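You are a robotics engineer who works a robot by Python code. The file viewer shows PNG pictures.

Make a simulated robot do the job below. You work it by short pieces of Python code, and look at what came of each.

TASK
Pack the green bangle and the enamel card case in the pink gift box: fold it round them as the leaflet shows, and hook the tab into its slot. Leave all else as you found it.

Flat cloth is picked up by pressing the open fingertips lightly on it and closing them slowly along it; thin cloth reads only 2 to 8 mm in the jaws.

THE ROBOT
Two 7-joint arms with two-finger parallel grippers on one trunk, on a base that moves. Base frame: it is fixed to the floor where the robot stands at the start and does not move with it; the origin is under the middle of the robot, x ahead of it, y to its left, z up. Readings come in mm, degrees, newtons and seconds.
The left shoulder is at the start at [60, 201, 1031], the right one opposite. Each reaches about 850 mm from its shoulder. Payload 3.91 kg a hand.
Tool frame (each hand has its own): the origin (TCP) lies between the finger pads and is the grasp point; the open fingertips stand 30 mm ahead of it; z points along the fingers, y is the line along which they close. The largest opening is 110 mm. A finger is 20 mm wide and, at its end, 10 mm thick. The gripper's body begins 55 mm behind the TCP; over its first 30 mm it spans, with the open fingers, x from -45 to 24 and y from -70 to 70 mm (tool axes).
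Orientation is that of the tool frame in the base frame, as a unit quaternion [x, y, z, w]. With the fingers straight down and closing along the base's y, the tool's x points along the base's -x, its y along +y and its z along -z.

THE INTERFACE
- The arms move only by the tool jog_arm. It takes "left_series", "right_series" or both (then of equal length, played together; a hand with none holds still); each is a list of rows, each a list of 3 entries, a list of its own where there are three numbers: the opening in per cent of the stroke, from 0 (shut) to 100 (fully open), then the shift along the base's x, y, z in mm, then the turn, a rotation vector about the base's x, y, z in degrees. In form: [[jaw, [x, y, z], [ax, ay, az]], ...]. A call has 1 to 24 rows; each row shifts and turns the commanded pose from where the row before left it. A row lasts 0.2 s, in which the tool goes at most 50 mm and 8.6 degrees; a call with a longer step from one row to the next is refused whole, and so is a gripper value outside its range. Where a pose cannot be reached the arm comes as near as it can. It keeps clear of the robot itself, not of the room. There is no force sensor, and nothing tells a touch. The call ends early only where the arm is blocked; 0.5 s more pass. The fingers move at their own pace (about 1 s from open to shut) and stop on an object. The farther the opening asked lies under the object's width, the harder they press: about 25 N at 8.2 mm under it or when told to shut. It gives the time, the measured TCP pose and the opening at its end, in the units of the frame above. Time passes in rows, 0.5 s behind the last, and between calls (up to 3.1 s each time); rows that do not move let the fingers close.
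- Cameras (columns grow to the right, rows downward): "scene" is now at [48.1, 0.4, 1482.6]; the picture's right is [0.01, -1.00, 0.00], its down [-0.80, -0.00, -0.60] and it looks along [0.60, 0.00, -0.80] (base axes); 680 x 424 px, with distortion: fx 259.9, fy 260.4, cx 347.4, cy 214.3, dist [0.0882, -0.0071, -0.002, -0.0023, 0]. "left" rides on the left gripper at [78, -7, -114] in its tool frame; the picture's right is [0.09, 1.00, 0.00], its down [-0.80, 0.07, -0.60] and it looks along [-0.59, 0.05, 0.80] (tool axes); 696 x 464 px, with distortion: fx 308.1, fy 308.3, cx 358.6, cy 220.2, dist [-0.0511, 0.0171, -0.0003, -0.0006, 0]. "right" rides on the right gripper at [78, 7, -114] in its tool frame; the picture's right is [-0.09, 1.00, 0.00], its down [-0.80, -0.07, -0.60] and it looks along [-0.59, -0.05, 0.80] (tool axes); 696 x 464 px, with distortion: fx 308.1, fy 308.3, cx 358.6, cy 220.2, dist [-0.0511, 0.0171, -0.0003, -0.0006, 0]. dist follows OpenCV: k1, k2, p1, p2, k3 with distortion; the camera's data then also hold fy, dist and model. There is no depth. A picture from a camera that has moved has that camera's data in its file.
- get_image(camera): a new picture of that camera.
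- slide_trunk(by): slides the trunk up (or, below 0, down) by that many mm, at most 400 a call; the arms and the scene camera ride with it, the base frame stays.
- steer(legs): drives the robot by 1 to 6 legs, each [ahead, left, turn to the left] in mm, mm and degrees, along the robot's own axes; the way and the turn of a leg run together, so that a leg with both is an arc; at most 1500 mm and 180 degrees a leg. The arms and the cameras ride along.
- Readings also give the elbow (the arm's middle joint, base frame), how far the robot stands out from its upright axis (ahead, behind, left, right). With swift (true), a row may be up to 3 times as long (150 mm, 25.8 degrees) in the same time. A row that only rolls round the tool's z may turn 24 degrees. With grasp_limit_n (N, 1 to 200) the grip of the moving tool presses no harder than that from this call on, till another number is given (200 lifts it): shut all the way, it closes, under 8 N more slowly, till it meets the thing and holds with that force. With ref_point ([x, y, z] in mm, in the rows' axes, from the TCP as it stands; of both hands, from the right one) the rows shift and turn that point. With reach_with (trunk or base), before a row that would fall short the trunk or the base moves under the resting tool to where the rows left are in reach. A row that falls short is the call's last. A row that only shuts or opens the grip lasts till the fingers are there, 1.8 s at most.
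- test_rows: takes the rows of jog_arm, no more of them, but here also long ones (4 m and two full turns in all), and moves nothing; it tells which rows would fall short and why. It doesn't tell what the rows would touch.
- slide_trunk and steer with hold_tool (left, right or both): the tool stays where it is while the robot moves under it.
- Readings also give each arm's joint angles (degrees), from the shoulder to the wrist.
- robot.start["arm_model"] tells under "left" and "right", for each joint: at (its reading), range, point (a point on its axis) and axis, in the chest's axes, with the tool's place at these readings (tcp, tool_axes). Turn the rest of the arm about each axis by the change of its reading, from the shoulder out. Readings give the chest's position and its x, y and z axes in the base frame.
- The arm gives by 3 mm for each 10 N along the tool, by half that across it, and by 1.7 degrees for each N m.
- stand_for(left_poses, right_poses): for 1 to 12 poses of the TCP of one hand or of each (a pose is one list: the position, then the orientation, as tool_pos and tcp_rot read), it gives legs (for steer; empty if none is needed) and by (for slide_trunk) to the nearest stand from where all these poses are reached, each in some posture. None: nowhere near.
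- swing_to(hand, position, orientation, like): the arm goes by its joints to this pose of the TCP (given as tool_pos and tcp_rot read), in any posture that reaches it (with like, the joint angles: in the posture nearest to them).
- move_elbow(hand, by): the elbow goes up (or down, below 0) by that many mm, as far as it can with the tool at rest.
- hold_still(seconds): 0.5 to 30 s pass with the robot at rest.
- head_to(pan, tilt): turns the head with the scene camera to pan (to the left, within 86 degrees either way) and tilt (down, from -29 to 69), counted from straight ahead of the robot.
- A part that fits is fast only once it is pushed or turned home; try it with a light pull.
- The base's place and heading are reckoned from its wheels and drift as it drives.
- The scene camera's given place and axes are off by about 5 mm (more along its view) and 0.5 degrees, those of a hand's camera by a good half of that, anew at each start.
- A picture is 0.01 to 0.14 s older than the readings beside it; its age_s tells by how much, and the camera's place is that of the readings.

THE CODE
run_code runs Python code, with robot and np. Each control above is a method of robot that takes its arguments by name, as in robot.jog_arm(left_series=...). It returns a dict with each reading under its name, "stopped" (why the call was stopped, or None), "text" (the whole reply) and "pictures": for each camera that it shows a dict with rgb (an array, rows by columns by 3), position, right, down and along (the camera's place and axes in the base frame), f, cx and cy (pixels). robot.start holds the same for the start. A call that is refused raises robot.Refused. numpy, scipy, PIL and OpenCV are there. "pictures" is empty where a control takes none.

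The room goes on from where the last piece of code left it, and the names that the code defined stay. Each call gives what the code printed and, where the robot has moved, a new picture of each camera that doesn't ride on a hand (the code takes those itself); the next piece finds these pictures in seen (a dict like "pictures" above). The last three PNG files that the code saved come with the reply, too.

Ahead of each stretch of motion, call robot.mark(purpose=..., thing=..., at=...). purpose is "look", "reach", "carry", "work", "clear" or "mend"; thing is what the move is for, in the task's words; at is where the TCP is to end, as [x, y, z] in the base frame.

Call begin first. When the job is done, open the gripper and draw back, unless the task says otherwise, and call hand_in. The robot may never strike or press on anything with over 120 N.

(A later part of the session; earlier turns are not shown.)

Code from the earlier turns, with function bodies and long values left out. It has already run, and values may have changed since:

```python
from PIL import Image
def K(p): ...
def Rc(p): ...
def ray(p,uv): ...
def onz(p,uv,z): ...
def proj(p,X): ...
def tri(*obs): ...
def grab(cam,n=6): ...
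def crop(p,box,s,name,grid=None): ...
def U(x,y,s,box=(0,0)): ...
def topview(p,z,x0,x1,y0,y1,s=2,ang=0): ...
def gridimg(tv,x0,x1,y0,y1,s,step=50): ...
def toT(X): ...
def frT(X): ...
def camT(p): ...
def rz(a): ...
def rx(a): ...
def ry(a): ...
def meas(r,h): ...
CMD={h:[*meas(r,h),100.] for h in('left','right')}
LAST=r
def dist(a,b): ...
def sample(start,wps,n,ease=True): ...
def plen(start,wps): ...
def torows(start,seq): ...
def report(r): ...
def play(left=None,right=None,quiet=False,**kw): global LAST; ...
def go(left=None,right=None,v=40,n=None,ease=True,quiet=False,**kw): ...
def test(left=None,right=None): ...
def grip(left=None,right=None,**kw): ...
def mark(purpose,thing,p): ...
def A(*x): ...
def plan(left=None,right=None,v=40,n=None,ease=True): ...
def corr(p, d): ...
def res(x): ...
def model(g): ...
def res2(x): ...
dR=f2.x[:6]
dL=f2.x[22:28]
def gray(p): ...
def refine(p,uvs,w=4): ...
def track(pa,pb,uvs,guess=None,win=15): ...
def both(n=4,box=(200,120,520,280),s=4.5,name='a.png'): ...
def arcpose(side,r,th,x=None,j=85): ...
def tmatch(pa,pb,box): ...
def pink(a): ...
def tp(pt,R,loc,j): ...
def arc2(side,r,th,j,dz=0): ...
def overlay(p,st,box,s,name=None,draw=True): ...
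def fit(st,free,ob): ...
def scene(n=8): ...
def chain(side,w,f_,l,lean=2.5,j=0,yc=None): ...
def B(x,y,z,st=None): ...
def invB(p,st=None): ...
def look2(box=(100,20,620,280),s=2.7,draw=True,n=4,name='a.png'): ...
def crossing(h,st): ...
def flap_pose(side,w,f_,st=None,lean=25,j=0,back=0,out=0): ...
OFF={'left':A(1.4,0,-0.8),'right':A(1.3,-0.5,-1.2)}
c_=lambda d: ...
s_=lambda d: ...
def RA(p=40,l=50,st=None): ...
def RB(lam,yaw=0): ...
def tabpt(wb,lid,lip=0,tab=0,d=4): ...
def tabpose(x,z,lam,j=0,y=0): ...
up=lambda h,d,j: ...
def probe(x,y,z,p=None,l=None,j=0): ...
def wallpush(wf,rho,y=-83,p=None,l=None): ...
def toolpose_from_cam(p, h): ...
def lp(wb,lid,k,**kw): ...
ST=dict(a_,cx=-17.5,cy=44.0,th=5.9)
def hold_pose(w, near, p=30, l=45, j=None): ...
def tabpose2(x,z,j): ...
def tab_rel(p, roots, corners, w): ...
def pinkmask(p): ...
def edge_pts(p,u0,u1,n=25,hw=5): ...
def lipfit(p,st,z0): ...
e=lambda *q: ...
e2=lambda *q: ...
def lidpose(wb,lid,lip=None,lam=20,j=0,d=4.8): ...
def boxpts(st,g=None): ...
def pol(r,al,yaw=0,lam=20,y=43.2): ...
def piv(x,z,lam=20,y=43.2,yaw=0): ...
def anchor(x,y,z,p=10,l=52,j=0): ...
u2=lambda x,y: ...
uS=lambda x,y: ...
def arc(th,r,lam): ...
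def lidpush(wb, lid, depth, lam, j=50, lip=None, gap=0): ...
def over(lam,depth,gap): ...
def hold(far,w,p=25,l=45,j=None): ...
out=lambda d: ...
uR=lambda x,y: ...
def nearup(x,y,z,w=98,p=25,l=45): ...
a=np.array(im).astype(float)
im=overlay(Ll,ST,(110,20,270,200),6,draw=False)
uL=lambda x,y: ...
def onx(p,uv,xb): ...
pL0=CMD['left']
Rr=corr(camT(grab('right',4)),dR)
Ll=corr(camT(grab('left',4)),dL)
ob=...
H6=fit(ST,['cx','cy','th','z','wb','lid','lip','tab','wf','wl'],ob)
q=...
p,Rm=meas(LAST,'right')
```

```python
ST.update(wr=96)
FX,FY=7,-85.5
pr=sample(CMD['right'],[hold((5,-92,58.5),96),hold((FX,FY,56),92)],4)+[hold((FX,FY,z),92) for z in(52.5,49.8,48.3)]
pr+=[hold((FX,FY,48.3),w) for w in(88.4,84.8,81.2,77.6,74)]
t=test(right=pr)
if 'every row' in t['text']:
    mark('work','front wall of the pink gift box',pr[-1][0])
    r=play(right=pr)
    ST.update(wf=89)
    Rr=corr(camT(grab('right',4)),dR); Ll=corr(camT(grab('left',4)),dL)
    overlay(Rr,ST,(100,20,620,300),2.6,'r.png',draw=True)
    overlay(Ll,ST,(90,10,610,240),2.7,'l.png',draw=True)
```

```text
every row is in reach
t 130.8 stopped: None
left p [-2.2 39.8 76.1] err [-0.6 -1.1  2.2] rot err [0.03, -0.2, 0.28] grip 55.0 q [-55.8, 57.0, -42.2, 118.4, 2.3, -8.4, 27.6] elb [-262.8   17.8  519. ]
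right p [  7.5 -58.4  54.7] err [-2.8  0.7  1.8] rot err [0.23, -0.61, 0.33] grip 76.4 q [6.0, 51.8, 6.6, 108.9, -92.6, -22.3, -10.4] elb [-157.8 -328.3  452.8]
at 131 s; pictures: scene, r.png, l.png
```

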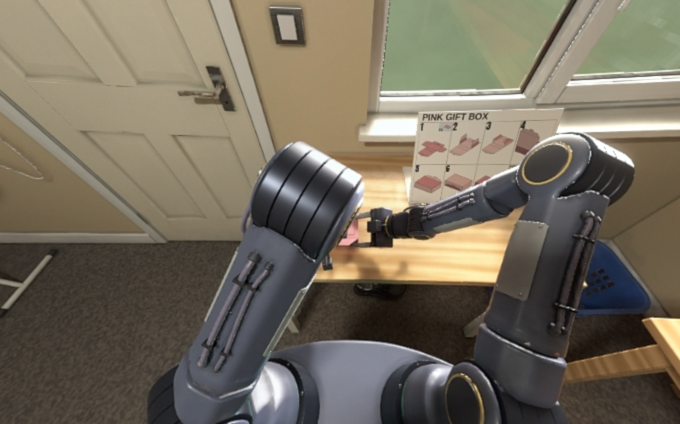

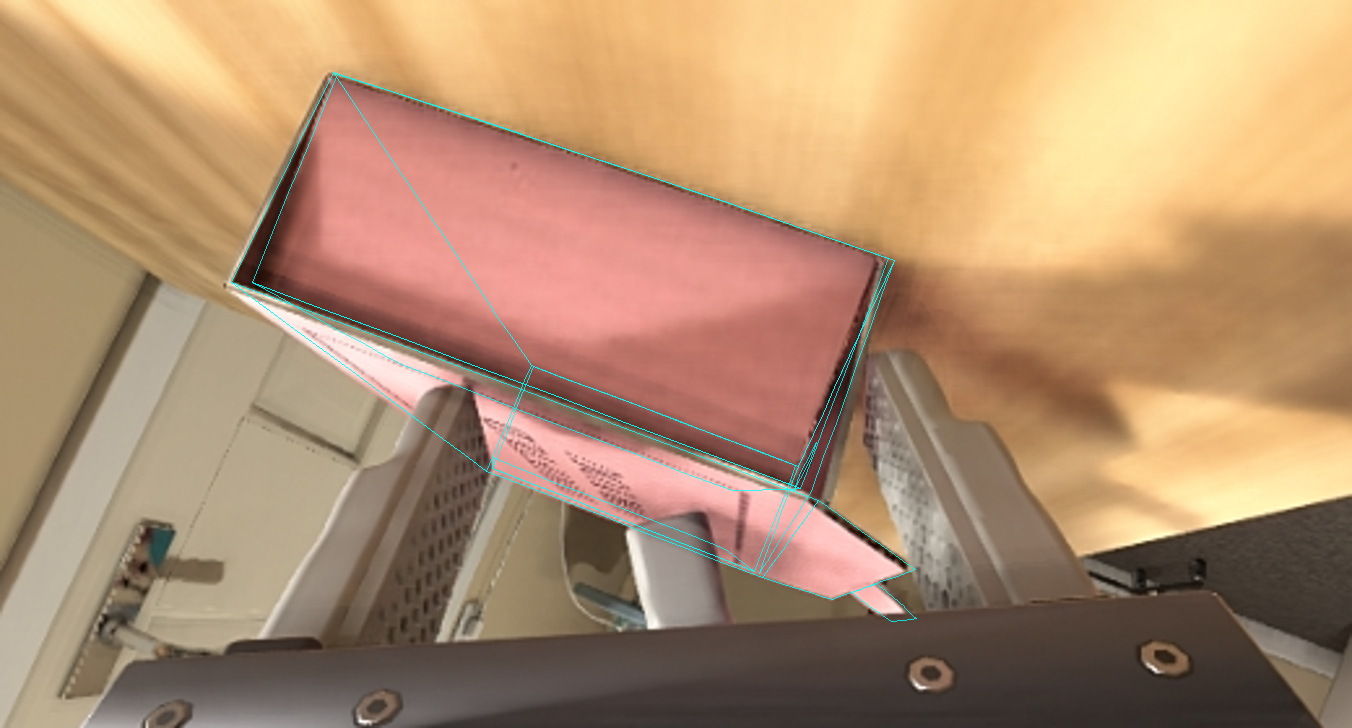

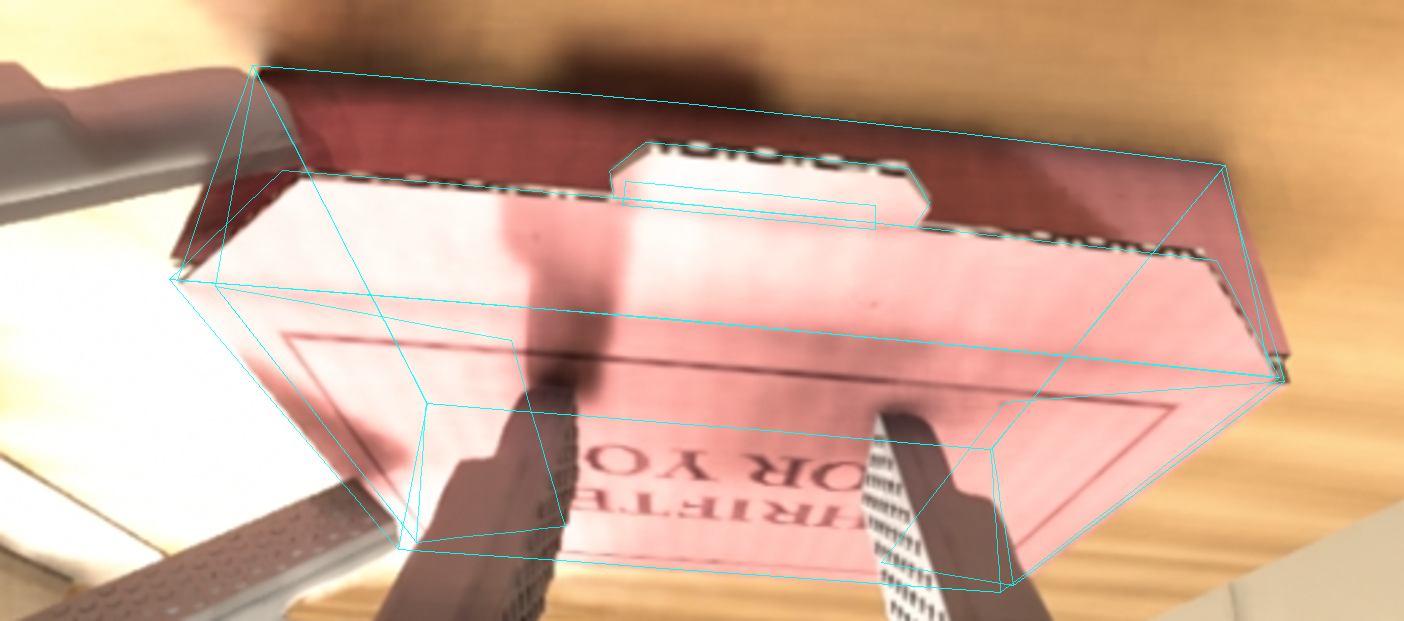

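```python
def sim(path,lam=45,ratio=0.217,mu=0.6,off=(0,0),tau=130.,thy=36,band=6,tabL=14.,b0=-1,g0=-16,sub=0.25,log=False):
    # 2D quasi-static model of lip + tab pushed by the fingertip (upper corner follows path); N, mm, degrees
    C=A(-63.2,48.6); kb=tau/(thy+band); kg=kb*ratio; bp,gp=b0,g0; b,g=float(b0),float(g0)
    zt=A(s_(lam),-c_(lam)); xt=A(-c_(lam),-s_(lam)); KC=6.
    pts=[np.array(path[0],float)]
    for p,q in zip(path,path[1:]):
        n=max(1,int(np.linalg.norm(np.subtract(q,p))/sub)); pts+=list(np.linspace(p,q,n+1)[1:])
    sl=np.concatenate([np.linspace(2,26,25),np.linspace(0.5,tabL,28)]); ist=np.arange(53)>=25
    def geo(b,g):
        d1=A(-c_(b),-s_(b)); d2=A(-c_(b+g),-s_(b+g)); root=C+26*d1
        return np.where(ist[:,None],root+sl[:,None]*d2,C+sl[:,None]*d1),root
    def sd(X,U0):
        q=np.stack([(X-U0)@xt-10,(X-U0)@zt+50],1); r=1.5; d=np.abs(q)-A(10-r,50-r); o=np.maximum(d,0); L=np.linalg.norm(o,axis=1)
        ins=L==0; nn=o/np.maximum(L,1e-9)[:,None]; nn[ins]=np.eye(2)[np.argmax(d[ins],1)]; nn*=np.sign(q)
        return L+np.minimum(d.max(1),0)-r-0.7,nn[:,:1]*xt+nn[:,1:]*zt
    gmax=g; out=[]; fr=np.zeros(2); Up=pts[0]+off; Xp,_=geo(b,g); FN=np.zeros(53); FT=np.zeros(53)
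    from scipy.optimize import minimize
    for U0 in pts[1:]:
        U0=U0+off; bq,gq=b,g
        for it in range(2):
            def En(v):
                X,_=geo(*v); d,n=sd(X,U0); e=0
                for m in(~ist,ist): e+=0.5*KC*min(d[m].min(),0)**2
                rel=(X-Xp)-(U0-Up); t=rel[:,0]*n[:,1]-rel[:,1]*n[:,0]; e+=(mu*FN*np.sqrt(t*t+1e-3)).sum()
                for th,tq,tp_,k in((v[0],bq,bp,kb),(v[1],gq,gp,kg)):
                    x=abs(th-tp_); e+=np.radians(k*(0.5*x*x if x<thy else thy*(x-thy/2))+k*band*np.sqrt((th-tq)**2+1e-2))
                return e
            f=minimize(En,[b,g],method='Nelder-Mead',options=dict(xatol=.02,fatol=1e-5,initial_simplex=[[b,g],[b+.5,g],[b,g+.8]])); b,g=f.x
            X,_=geo(b,g); d,n=sd(X,U0); FN=np.zeros(53)
            for m in(~ist,ist):
                i=np.where(m)[0][np.argmin(d[m])]; FN[i]=KC*max(-d[i],0)
        bp=np.clip(bp,b-thy,b+thy); gp=np.clip(gp,g-thy,g+thy); Xp=X; Up=U0; gmax=max(gmax,g); out.append((*U0,b,g,FN.sum(),sl[np.argmax(FN)]))
    return np.array(out),gmax
path=[(-98,63),(-99,54),(-98.5,46),(-96,40),(-92.5,37),(-88.5,36.5),(-85,38.5),(-82.5,41.5),(-81.5,43)]
import time; t0=time.time(); o,gm=sim(path,sub=0.5); print(time.time()-t0,gm); print(np.round(o[::5],1))
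def tip(x,z,y=0,lam=45,yaw=0,j=0): return tp(B(x,y,z)+OFF['left'],RB(lam,yaw),(-10,0,30),j)
test(left=[tip(-70,75,lam=40)]+[tip(*p) for p in path]+[tip(-100,35),tip(-90,60,-25),tip(-64,28,-25)])
```

```text
1.5768849849700928 29.753827038651757
[[-98.1  62.5  -1.  -16.    0.    2. ]
 [-98.3  60.   -1.  -16.    0.    2. ]
 [-98.6  57.5  -0.7 -14.2   0.6  14. ]
 [-98.9  55.    1.4 -10.1   0.9  14. ]
 [-98.9  52.5   3.8  -6.9   1.5  14. ]
 [-98.8  50.    5.8  -2.3   1.6  14. ]
 [-98.6  47.5   7.9   2.    1.   14. ]
 [-98.1  45.1   9.5   6.5   2.2  14. ]
 [-97.2  42.8  11.1  12.8   2.2  14. ]
 [-96.2  40.5  13.7  16.1   2.   14. ]
 [-94.4  38.7  14.6  23.8   2.2  14. ]
 [-92.5  37.   16.2  29.7   3.5   7.5]
 [-90.   36.7  19.9  29.7   4.5   5.5]
 [-87.6  37.   24.5  20.5   4.4   3. ]
 [-85.4  38.2  26.9  18.1   4.7  26. ]
 [-83.6  40.2  27.1  17.9   2.9  14. ]
 [-81.8  42.5  26.3  18.2   2.5  11. ]]
every row is in reach
at 131 s; pictures: scene
```

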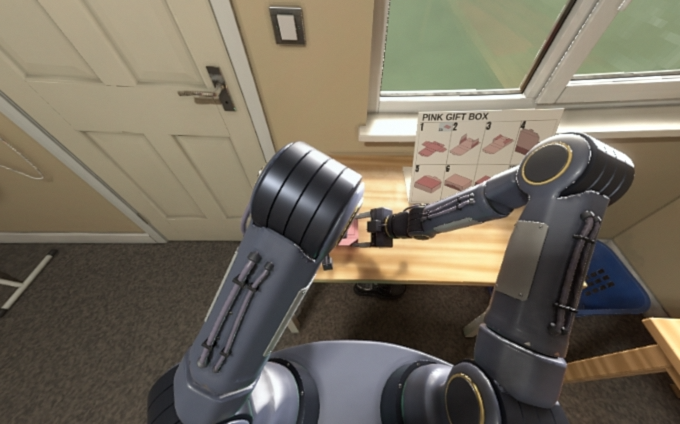

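```python
cases=[dict(),dict(ratio=.12,mu=.4),dict(ratio=.3,mu=.4),dict(ratio=.3,mu=1.),dict(ratio=.12,mu=1.),dict(off=(0,2)),dict(off=(0,-2)),dict(off=(2,0)),dict(off=(-2,0))]
def ev(path,**kw):
    res=[]
    for c in cases:
        o,gm=sim(path,sub=0.6,**c,**kw); res.append((round(gm),round(o[-1,2]),round(o[:,2].max())))
    print(res)
paths=[[(-99,62),(-100,52),(-99.5,43),(-96.5,35),(-92.5,32),(-88.5,32.5),(-85.5,35),(-83.4,38.6),(-82,42),(-81.5,44.5)],
[(-99,62),(-100,52),(-99.5,43),(-96.5,35),(-92.5,32),(-88.5,33.5),(-86.5,37),(-84.5,40.5),(-82,43),(-81.5,44.5)],
[(-99,62),(-100,52),(-99.5,43),(-96.5,34),(-92,30.5),(-87.5,31.5),(-85,35),(-83.4,39),(-82,42),(-81.5,44.5)]]
for p in paths: ev(p)
o,gm=sim(paths[0],sub=0.5); print(np.round(o[::5],1))
```

```text
[(143, -8, 19), (144, -9, 10), (20, 26, 31), (31, 25, 31), (143, -9, 13), (146, -12, 18), (139, -4, 21), (147, -12, 21), (134, -7, 17)]
[(143, -8, 19), (144, -9, 10), (20, 26, 29), (27, 24, 27), (144, -9, 13), (146, -12, 18), (139, -4, 21), (147, -12, 21), (137, -4, 17)]
[(143, -8, 20), (144, -9, 10), (20, 26, 33), (137, -2, 23), (143, -9, 13), (146, -12, 19), (138, -5, 22), (147, -12, 23), (131, -9, 18)]
[[ -99.    61.5   -1.   -16.     0.     2. ]
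 [ -99.3   59.    -1.   -16.     0.     2. ]
 [ -99.6   56.5   -0.7  -13.9    0.5   14. ]
 [ -99.8   54.     1.5  -10.     0.9   14. ]
 [-100.    51.5    3.5   -5.9    1.    14. ]
 [ -99.8   49.     5.7   -2.1    1.3   14. ]
 [ -99.7   46.5    7.9    1.8    1.    14. ]
 [ -99.6   44.     9.9    5.1    1.1   14. ]
 [ -99.    41.6   11.4   10.2    1.9   14. ]
 [ -98.1   39.2   13.7   14.1    1.8   14. ]
 [ -97.2   36.9   16.6   16.     1.7   14. ]
 [ -96.1   34.7   18.8   19.6    2.2   14. ]
 [ -94.1   33.2   18.9   30.     2.5   11. ]
 [ -92.    32.1   19.3   41.7    2.9   10. ]
 [ -89.5   32.4   17.6   59.5    3.1    9. ]
 [ -87.2   33.6   14.7   79.9    3.2    8.5]
 [ -85.2   35.4   11.6   99.3    3.5    8. ]
 [ -83.9   37.7    8.2  115.4    3.7    7.5]
 [ -82.8   40.1    3.9  129.1    6.4    7.5]
 [ -81.9   42.5   -3.3  137.9    5.9    9. ]]
at 131 s; pictures: none, as the robot has not moved
```

```python
print(invB(CMD['left'][0]+CMD['left'][1].apply([-10,0,30])))
pl=[list(CMD['left'])]+sample(CMD['left'],[tip(-30,71,lam=36,j=30),tip(-62,77,lam=41),tip(-88,75),tip(-97.5,68)],7)+[tip(*p) for p in((-99,61),(-100,53),(-99.6,45),(-98,38.5),(-96,34.5))]
pr=[hold((FX,FY,46.8),74),hold((FX,FY,46.3),74),hold((FX,FY,46.3),74)]+[hold((FX,FY,46.3),70.4)]*(len(pl)-3)
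t=test(left=pl,right=pr)
if 'every row' in t['text']:
    mark('work','tab',pl[-1][0])
    r=play(left=pl,right=pr,grasp_limit_n=200)
    ST.update(wf=88,lip=19,tab=20)
    Rr=corr(camT(grab('right',4)),dR); Ll=corr(camT(grab('left',4)),dL)
    overlay(Rr,ST,(180,30,540,290),3.8,'r.png',draw=True)
    overlay(Ll,ST,(140,60,580,260),3.2,'l.png',draw=True)
```

```text
[-23.4   0.1  58.4]
every row is in reach
t 134.4 stopped: None
left p [-76.9  41.9  46. ] err [-1.1  0.7  1.5] rot err [0.22, -0.06, 0.13] grip 0.0 q [-66.6, 70.0, -41.4, 134.1, 13.3, -35.0, 34.6] elb [-298.3  -64.4  477.2]
right p [ 11.4 -58.8  56.1] err [-0.5  0.4  4.4] rot err [0.6, -0.98, 0.4] grip 71.4 q [6.2, 52.1, 6.7, 108.2, -93.0, -22.8, -10.2] elb [-159.3 -327.9  453.5]
at 134 s; pictures: scene, r.png, l.png
```

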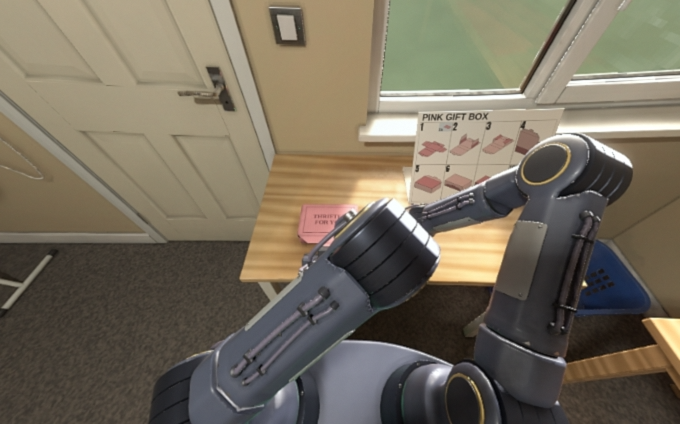

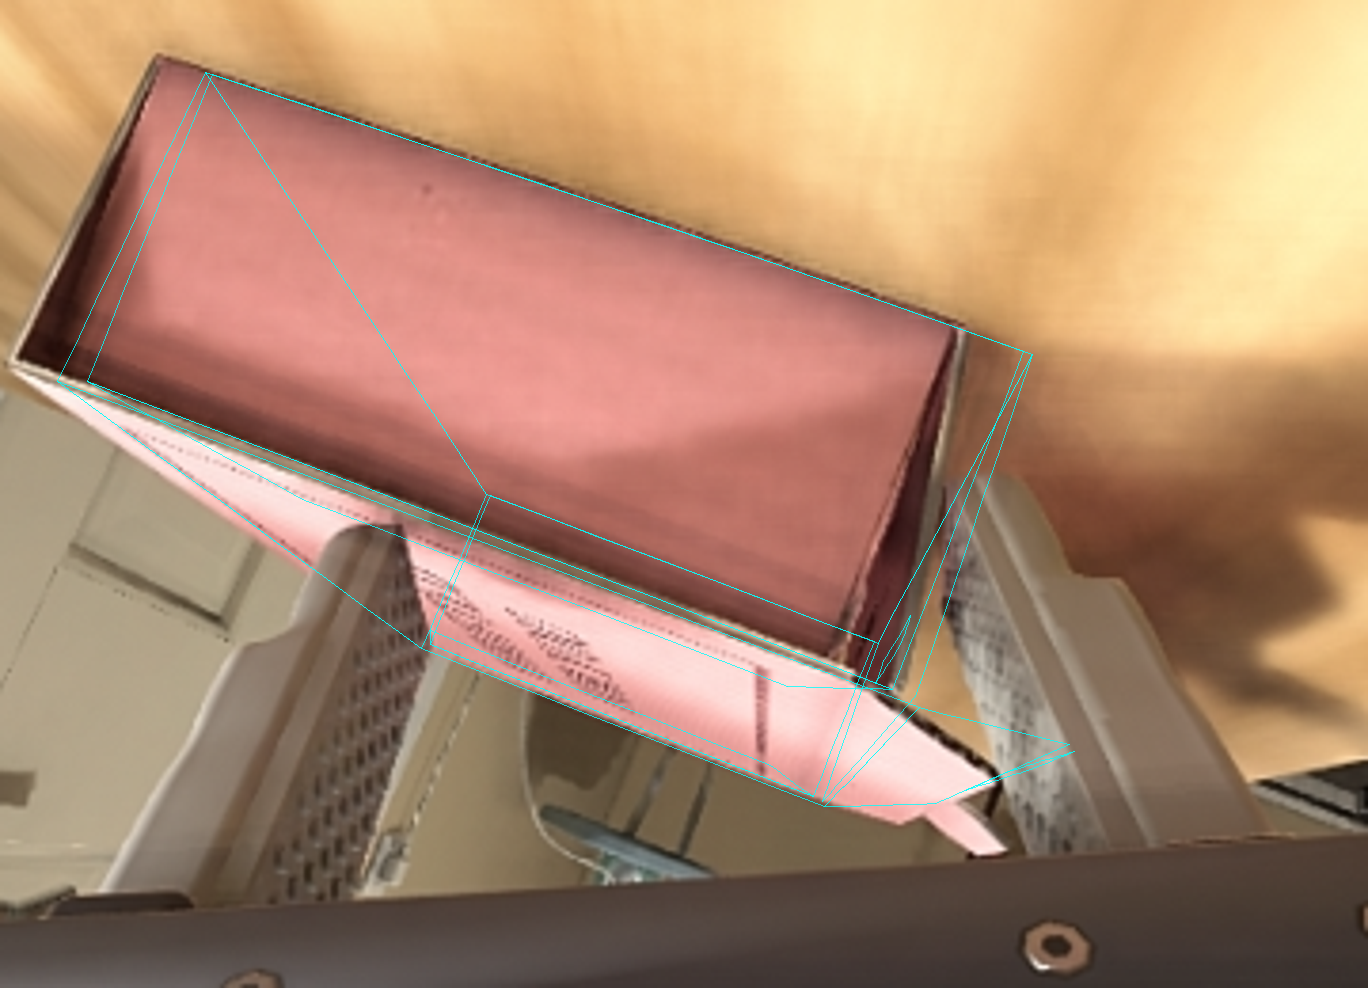

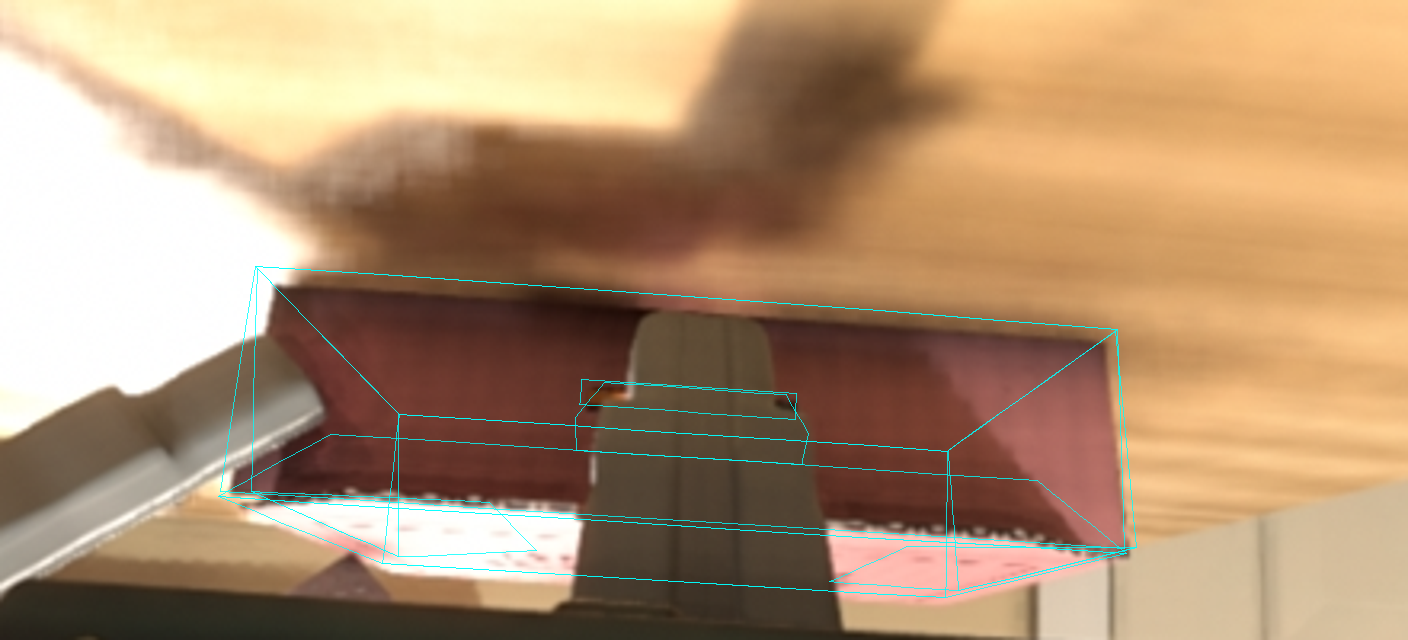

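```python
uR=lambda x,y:U(x,y,3.8,(180,30)); uL=lambda x,y:U(x,y,3.2,(140,60))
ob=[(Rr,k,uR(*v)) for k,v in dict(bFR=(159,55),bNR=(963,326),bwR=(10,366),lidR=(868,688),lipR=(993,780),fwR=(897,688),ttR=(1006,850),lipL=(902,822)).items()]
ob+=[(Ll,k,uL(*v)) for k,v in dict(bNR=(276,286),bNL=(1106,345),lipR=(322,492),lipL=(1034,538),lidL=(1124,556),lidR=(236,498)).items()]
STold=dict(ST)
H7=fit(dict(ST,lip=0,tab=-10),['cx','cy','th','z','wb','lid','lip','tab','wf'],ob)
overlay(Rr,H7,(330,120,520,270),7,'r.png',draw=True)
overlay(Ll,H7,(190,120,520,260),4.2,'l.png',draw=True)
p,Rm=meas(LAST,'left'); print(invB(p+Rm.apply([-10,0,30]),H7))
p,Rm=meas(LAST,'right'); w=35.7; print(invB(p+Rm.apply([10,-w,30]),H7),invB(p+Rm.apply([10,w,30]),H7),invB(p+Rm.apply([-10,w,30]),H7))
```

```text
{'cx': 55.8, 'cy': 41.9, 'th': 0.3, 'z': -3.4, 'wb': 92.2, 'lid': 88.2, 'lip': -2.1, 'tab': -15.8, 'wf': 79.9} res [-1.2, 1.2, 0.1, 1.5, 1.0, 0.1, -2.5, -1.7, 3.5, 1.3, 0.2, -1.1, 2.3, 1.8, -0.2, 1.7, -0.5, -0.8, -1.0, -1.0, 5.1, -0.1, -2.1, -1.0, -3.4, -0.2, 0.6, 1.1]
[-104.4    0.6   35.3]
[ -0.5 -86.2  49.8] [-64.6 -85.9  18.6] [-70.9 -71.9  31.4]
at 134 s; pictures: r.png, l.png
```

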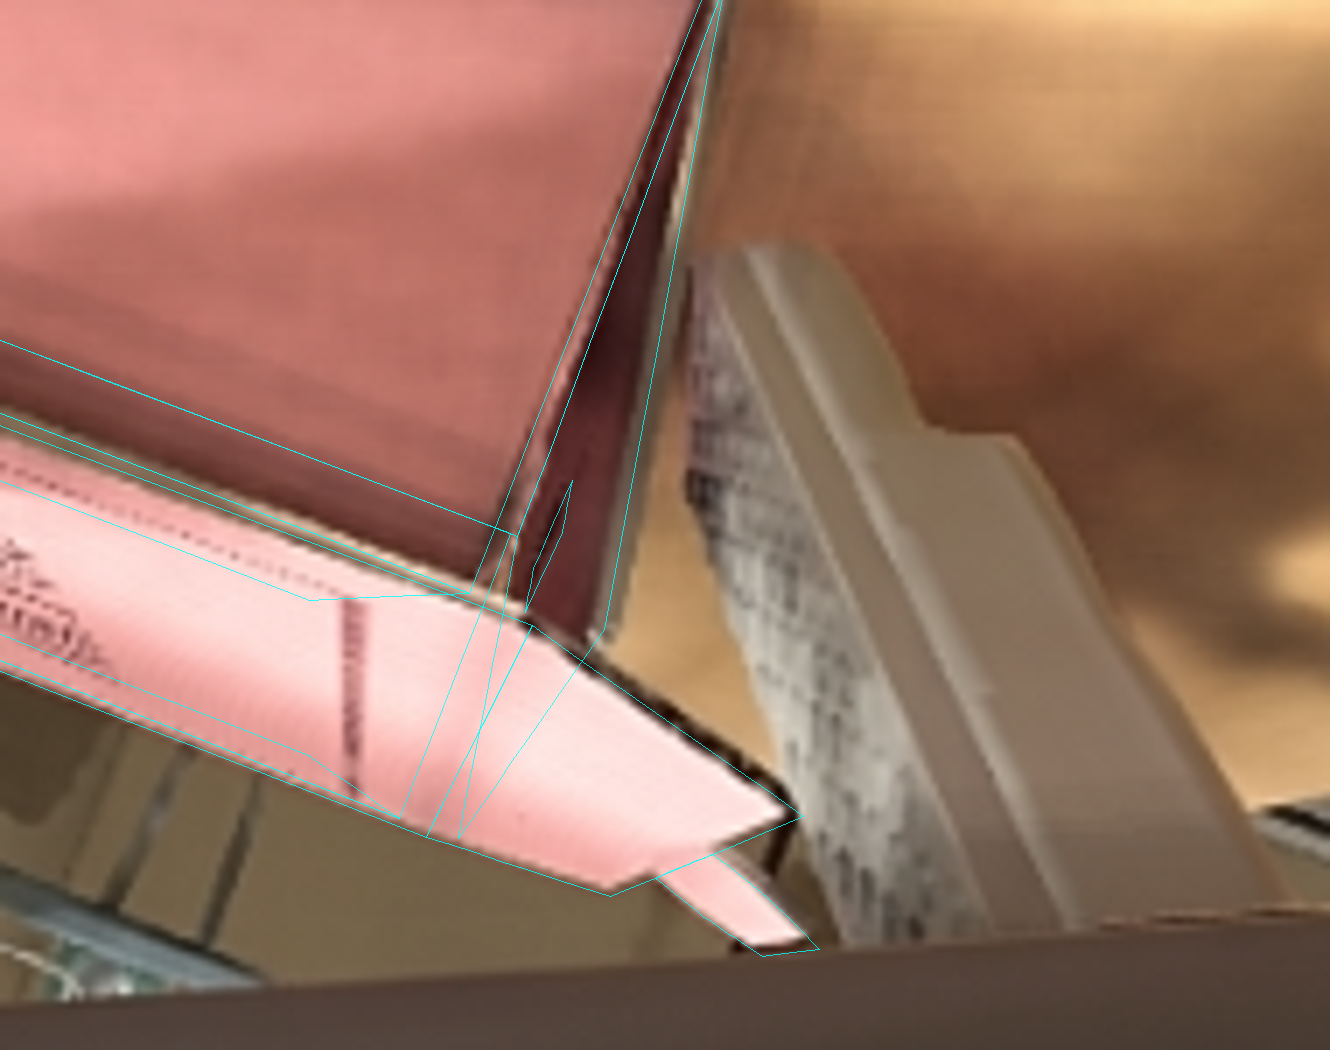

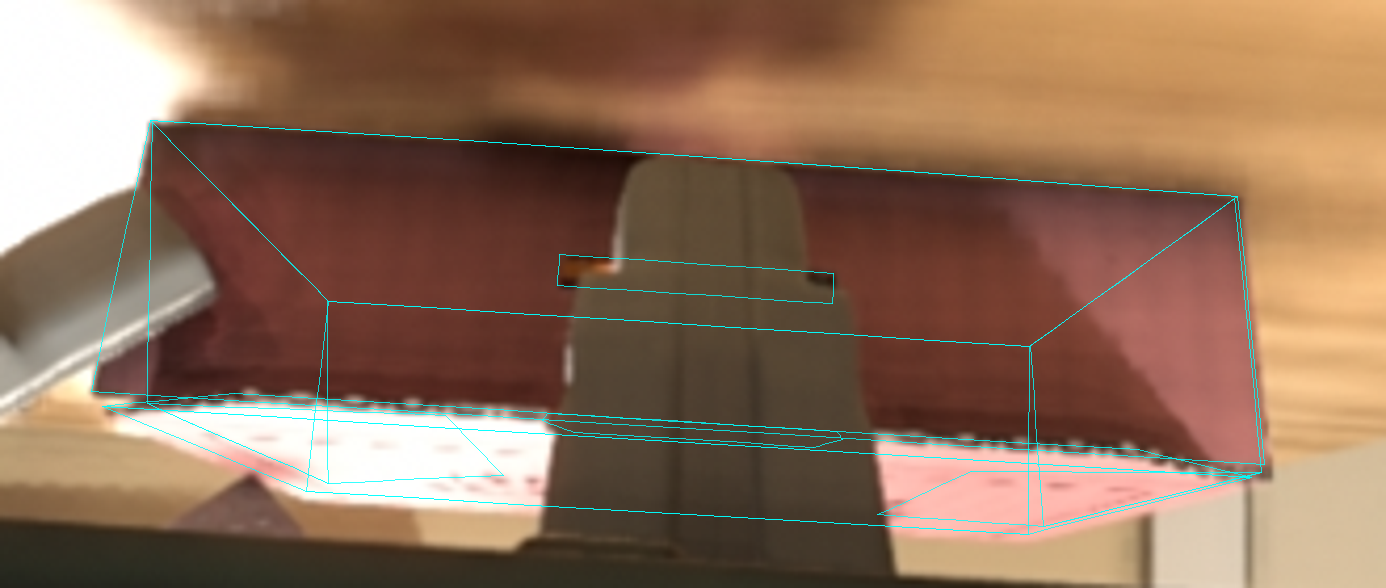

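```python
ST.update(H7); ST.update(z=-3.3)
YO=-11
pl=[tip(x,z,y) for x,z,y in((-107.5,41,-2),(-109,51,-6),(-107,60,-9),(-102,62.5,YO),(-100.5,58,YO),(-101,52,YO),(-100.7,45.5,YO),(-99,40,YO))]
t=test(left=pl)
if 'every row' in t['text']:
    mark('mend','tab',pl[-1][0])
    r=play(left=pl)
    ST.update(lip=10,tab=15)
    Rr=corr(camT(grab('right',4)),dR); Ll=corr(camT(grab('left',4)),dL)
    overlay(Rr,ST,(330,120,520,280),7,'r.png',draw=True)
    overlay(Ll,ST,(210,110,540,250),4.2,'l.png',draw=True)
    overlay(Ll,ST,(330,140,450,230),10,'l2.png',draw=False)
```

```text
every row is in reach
t 136.4 stopped: None
left p [-70.4  29.4  51.6] err [-0.3 -0.8  1.6] rot err [0.31, -0.15, -0.07] grip 0.0 q [-68.6, 69.8, -42.3, 132.4, 13.8, -31.8, 35.0] elb [-310.7  -65.4  479.6]
right p [ 11.4 -58.8  56.1] err [-0.5  0.4  4.4] rot err [0.69, -0.86, 0.36] grip 71.3 q [6.3, 52.3, 6.7, 108.2, -92.7, -22.8, -10.5] elb [-159.3 -327.9  453.5]
at 136 s; pictures: scene, r.png, l.png, l2.png
```

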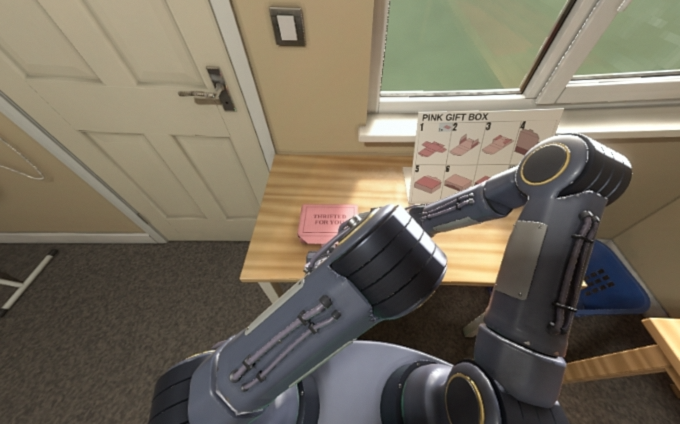

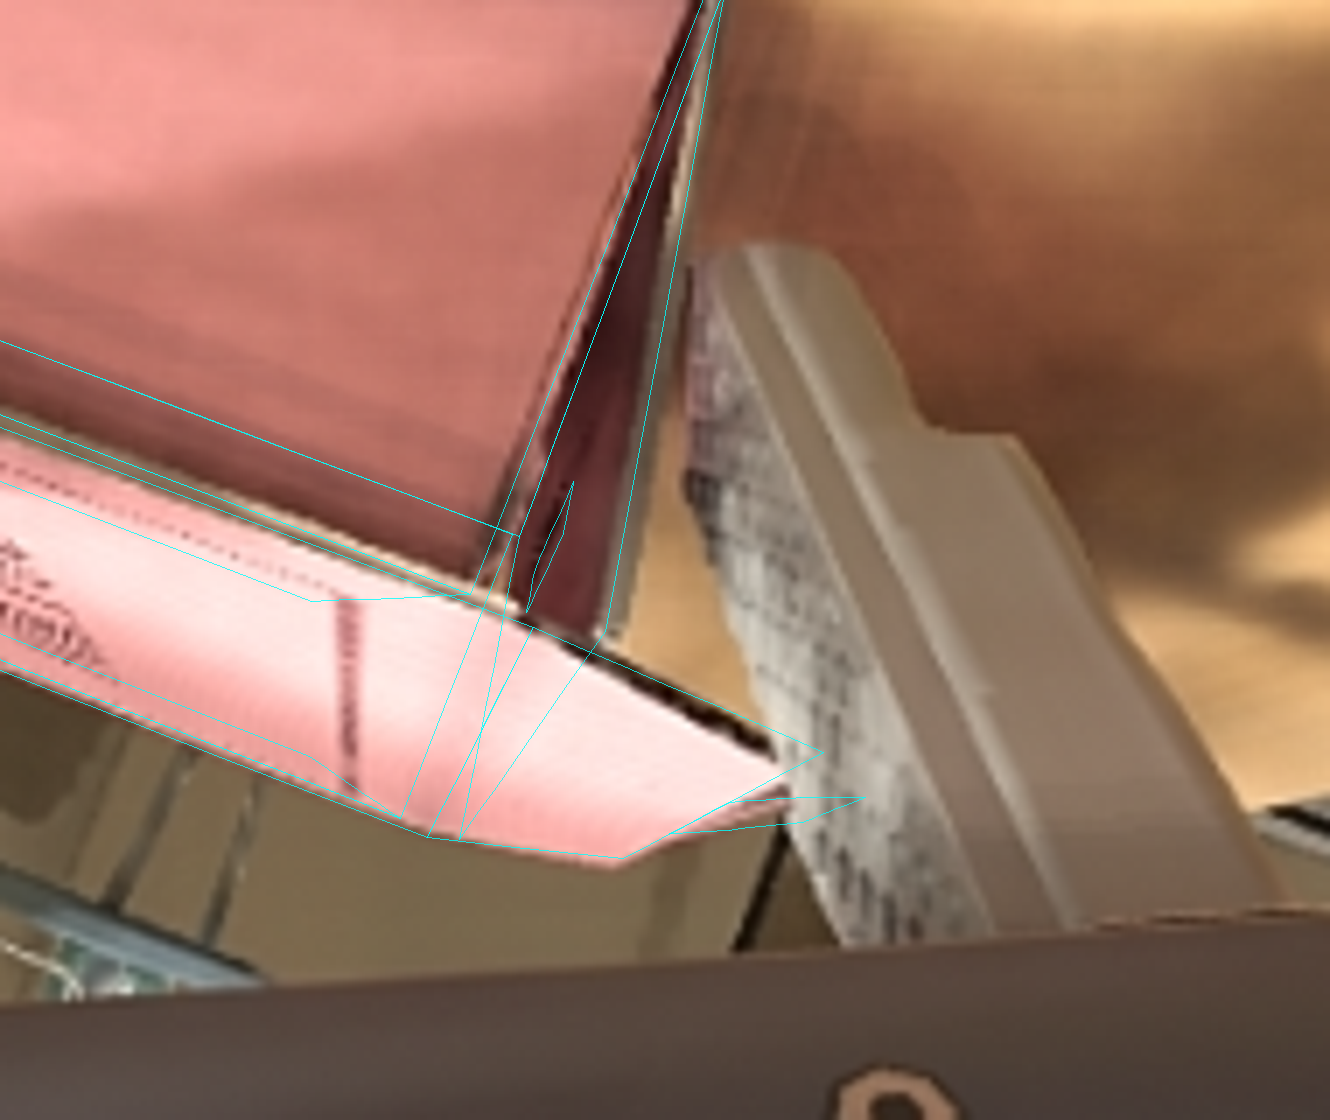

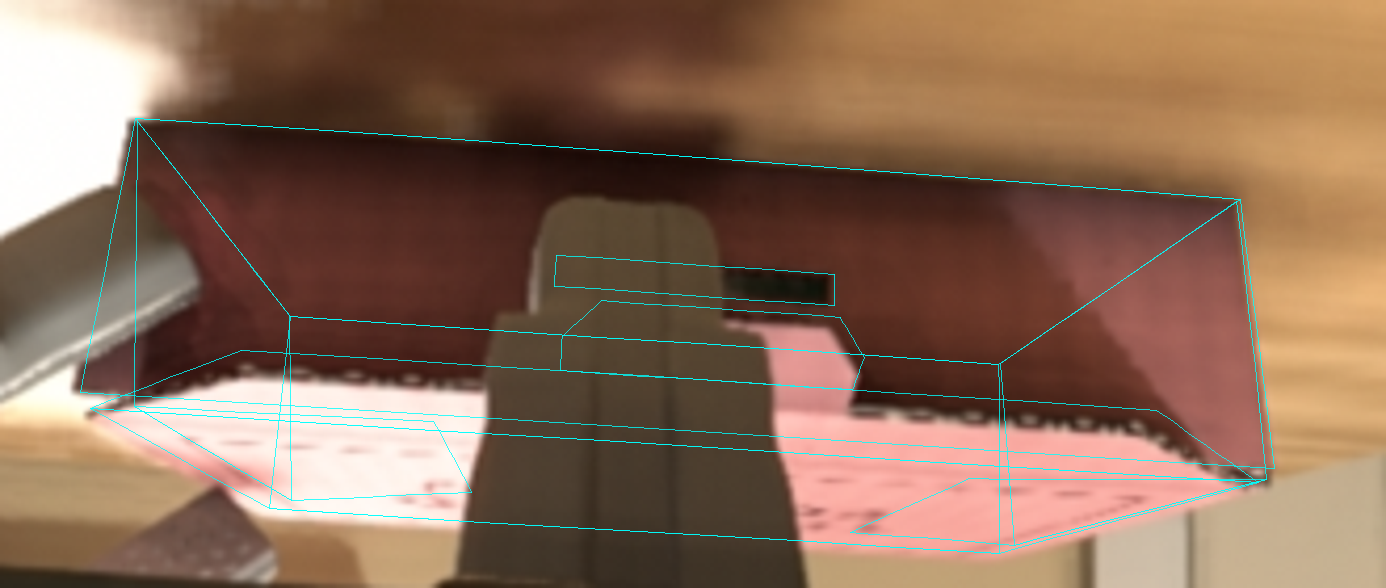

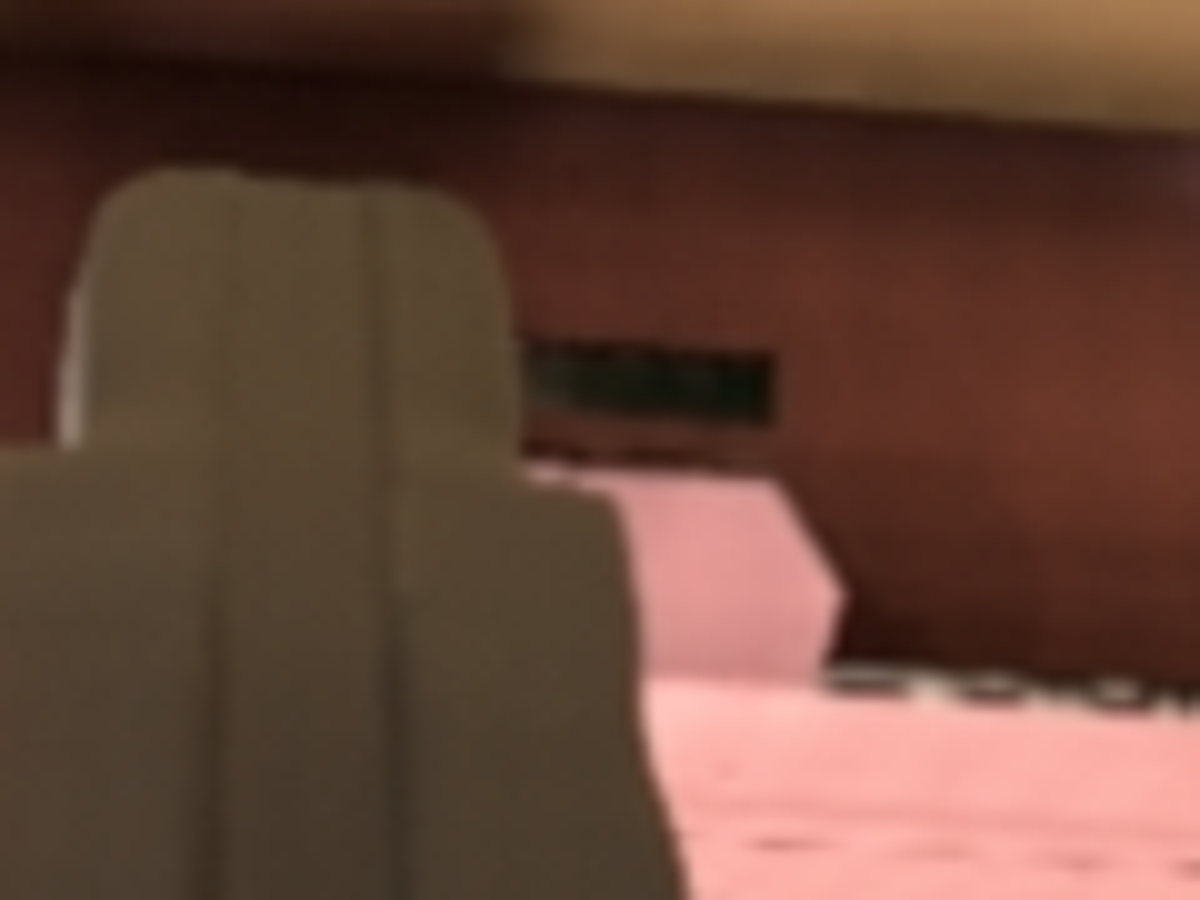

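```python
uL2=lambda x,y:U(x,y,10,(330,140)); uR=lambda x,y:U(x,y,7,(330,120)); uL=lambda x,y:U(x,y,4.2,(210,110))
ob=[(Ll,'ttL',uL2(775,482)),(Ll,'tsL',uL2(847,595)),(Ll,'tbL',uL2(826,688)),(Ll,'lipL',uL(1152,436)),(Ll,'lipR',uL(238,378)),(Rr,'lipL',uR(613,867)),(Ll,'lidR',uL(90,413)),(Ll,'lidL',uL(1262,486)),(Rr,'lidR',uR(522,622))]
H8=fit(ST,['cx','cy','lid','lip','tab'],ob)
P=boxpts(H8); print({k:np.round(invB(P[k]),1).tolist() for k in('lidL','tbL','tsL','ttL')})
p,Rm=meas(LAST,'left'); print('upper corner',invB(p+Rm.apply([-10,0,30])),'from cam',invB(toolpose_from_cam.__call__(Ll,'left')[0]) if False else '')
for uv in((775,482),(847,595),(826,688)):
    o,d=ray(Ll,uL2(*uv)); o=invB(o); print(o,[np.round(o+d*(x-o[0])/d[0],1).tolist() for x in(-90,-96,-102)])
```

```text
{'cx': 56.7, 'cy': 41.6, 'lid': 88.0, 'lip': 3.2, 'tab': 33.7} res [1.3, -0.2, 0.0, -0.1, -0.3, 0.0, 0.3, -0.3, 0.0, -0.6, -0.2, 1.8, 0.1, -0.5, -1.9, -0.3, -0.3, 0.5]
{'lidL': [-63.4, 90.3, 48.4], 'tbL': [-89.4, 19.4, 46.7], 'tsL': [-95.0, 19.4, 42.5], 'ttL': [-100.9, 14.7, 38.0]}
upper corner [-97.9 -11.8  40.8] from cam 
[-258.7  -17.2   81.6] [[-90.0, 17.1, 35.0], [-96.0, 15.9, 36.7], [-102.0, 14.7, 38.4]]
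[-258.7  -17.2   81.6] [[-90.0, 21.5, 41.3], [-96.0, 20.1, 42.8], [-102.0, 18.7, 44.2]]
[-258.7  -17.2   81.6] [[-90.0, 20.4, 46.8], [-96.0, 19.1, 48.0], [-102.0, 17.7, 49.3]]
at 136 s; pictures: none, as the robot has not moved
```

```python
pl=[tip(x,z,YO,lam) for x,z,lam in((-95.8,38.3,45),(-93,36.8,45.5),(-90,36.5,46),(-87.1,37.7,47),(-84.6,39.9,48),(-83.4,41.6,48))]
t=test(left=pl)
if 'every row' in t['text']:
    mark('work','tab',pl[-1][0])
    r=play(left=pl)
    ST.update(lip=0,tab=138)
    Rr=corr(camT(grab('right',4)),dR); Ll=corr(camT(grab('left',4)),dL)
    overlay(Rr,ST,(330,120,520,280),7,'r.png',draw=False)
    overlay(Ll,ST,(210,110,540,250),4.2,'l.png',draw=True)
    im=overlay(Ll,ST,(330,140,450,230),10,draw=False); a=np.array(im).astype(float); Image.fromarray(np.uint8(255*(a/255)**0.6)).save('l2.png')
    p,Rm=meas(LAST,'left'); print('upper corner',invB(p+Rm.apply([-10,0,30])))
```

```text
every row is in reach
t 138.0 stopped: None
left p [-56.   30.7  50.6] err [-0.9  0.4  0.5] rot err [0.29, 0.22, 0.09] grip 0.0 q [-68.0, 71.9, -42.8, 130.8, 15.1, -33.9, 35.0] elb [-307.6  -69.5  464.8]
right p [ 11.9 -58.7  56.2] err [-0.   0.5  4.5] rot err [0.69, -0.86, 0.36] grip 71.5 q [6.3, 52.3, 6.8, 108.1, -92.7, -22.8, -10.5] elb [-159.3 -327.9  453.5]
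upper corner [-83.  -10.5  41.1]
at 138 s; pictures: scene, r.png, l.png, l2.png
```

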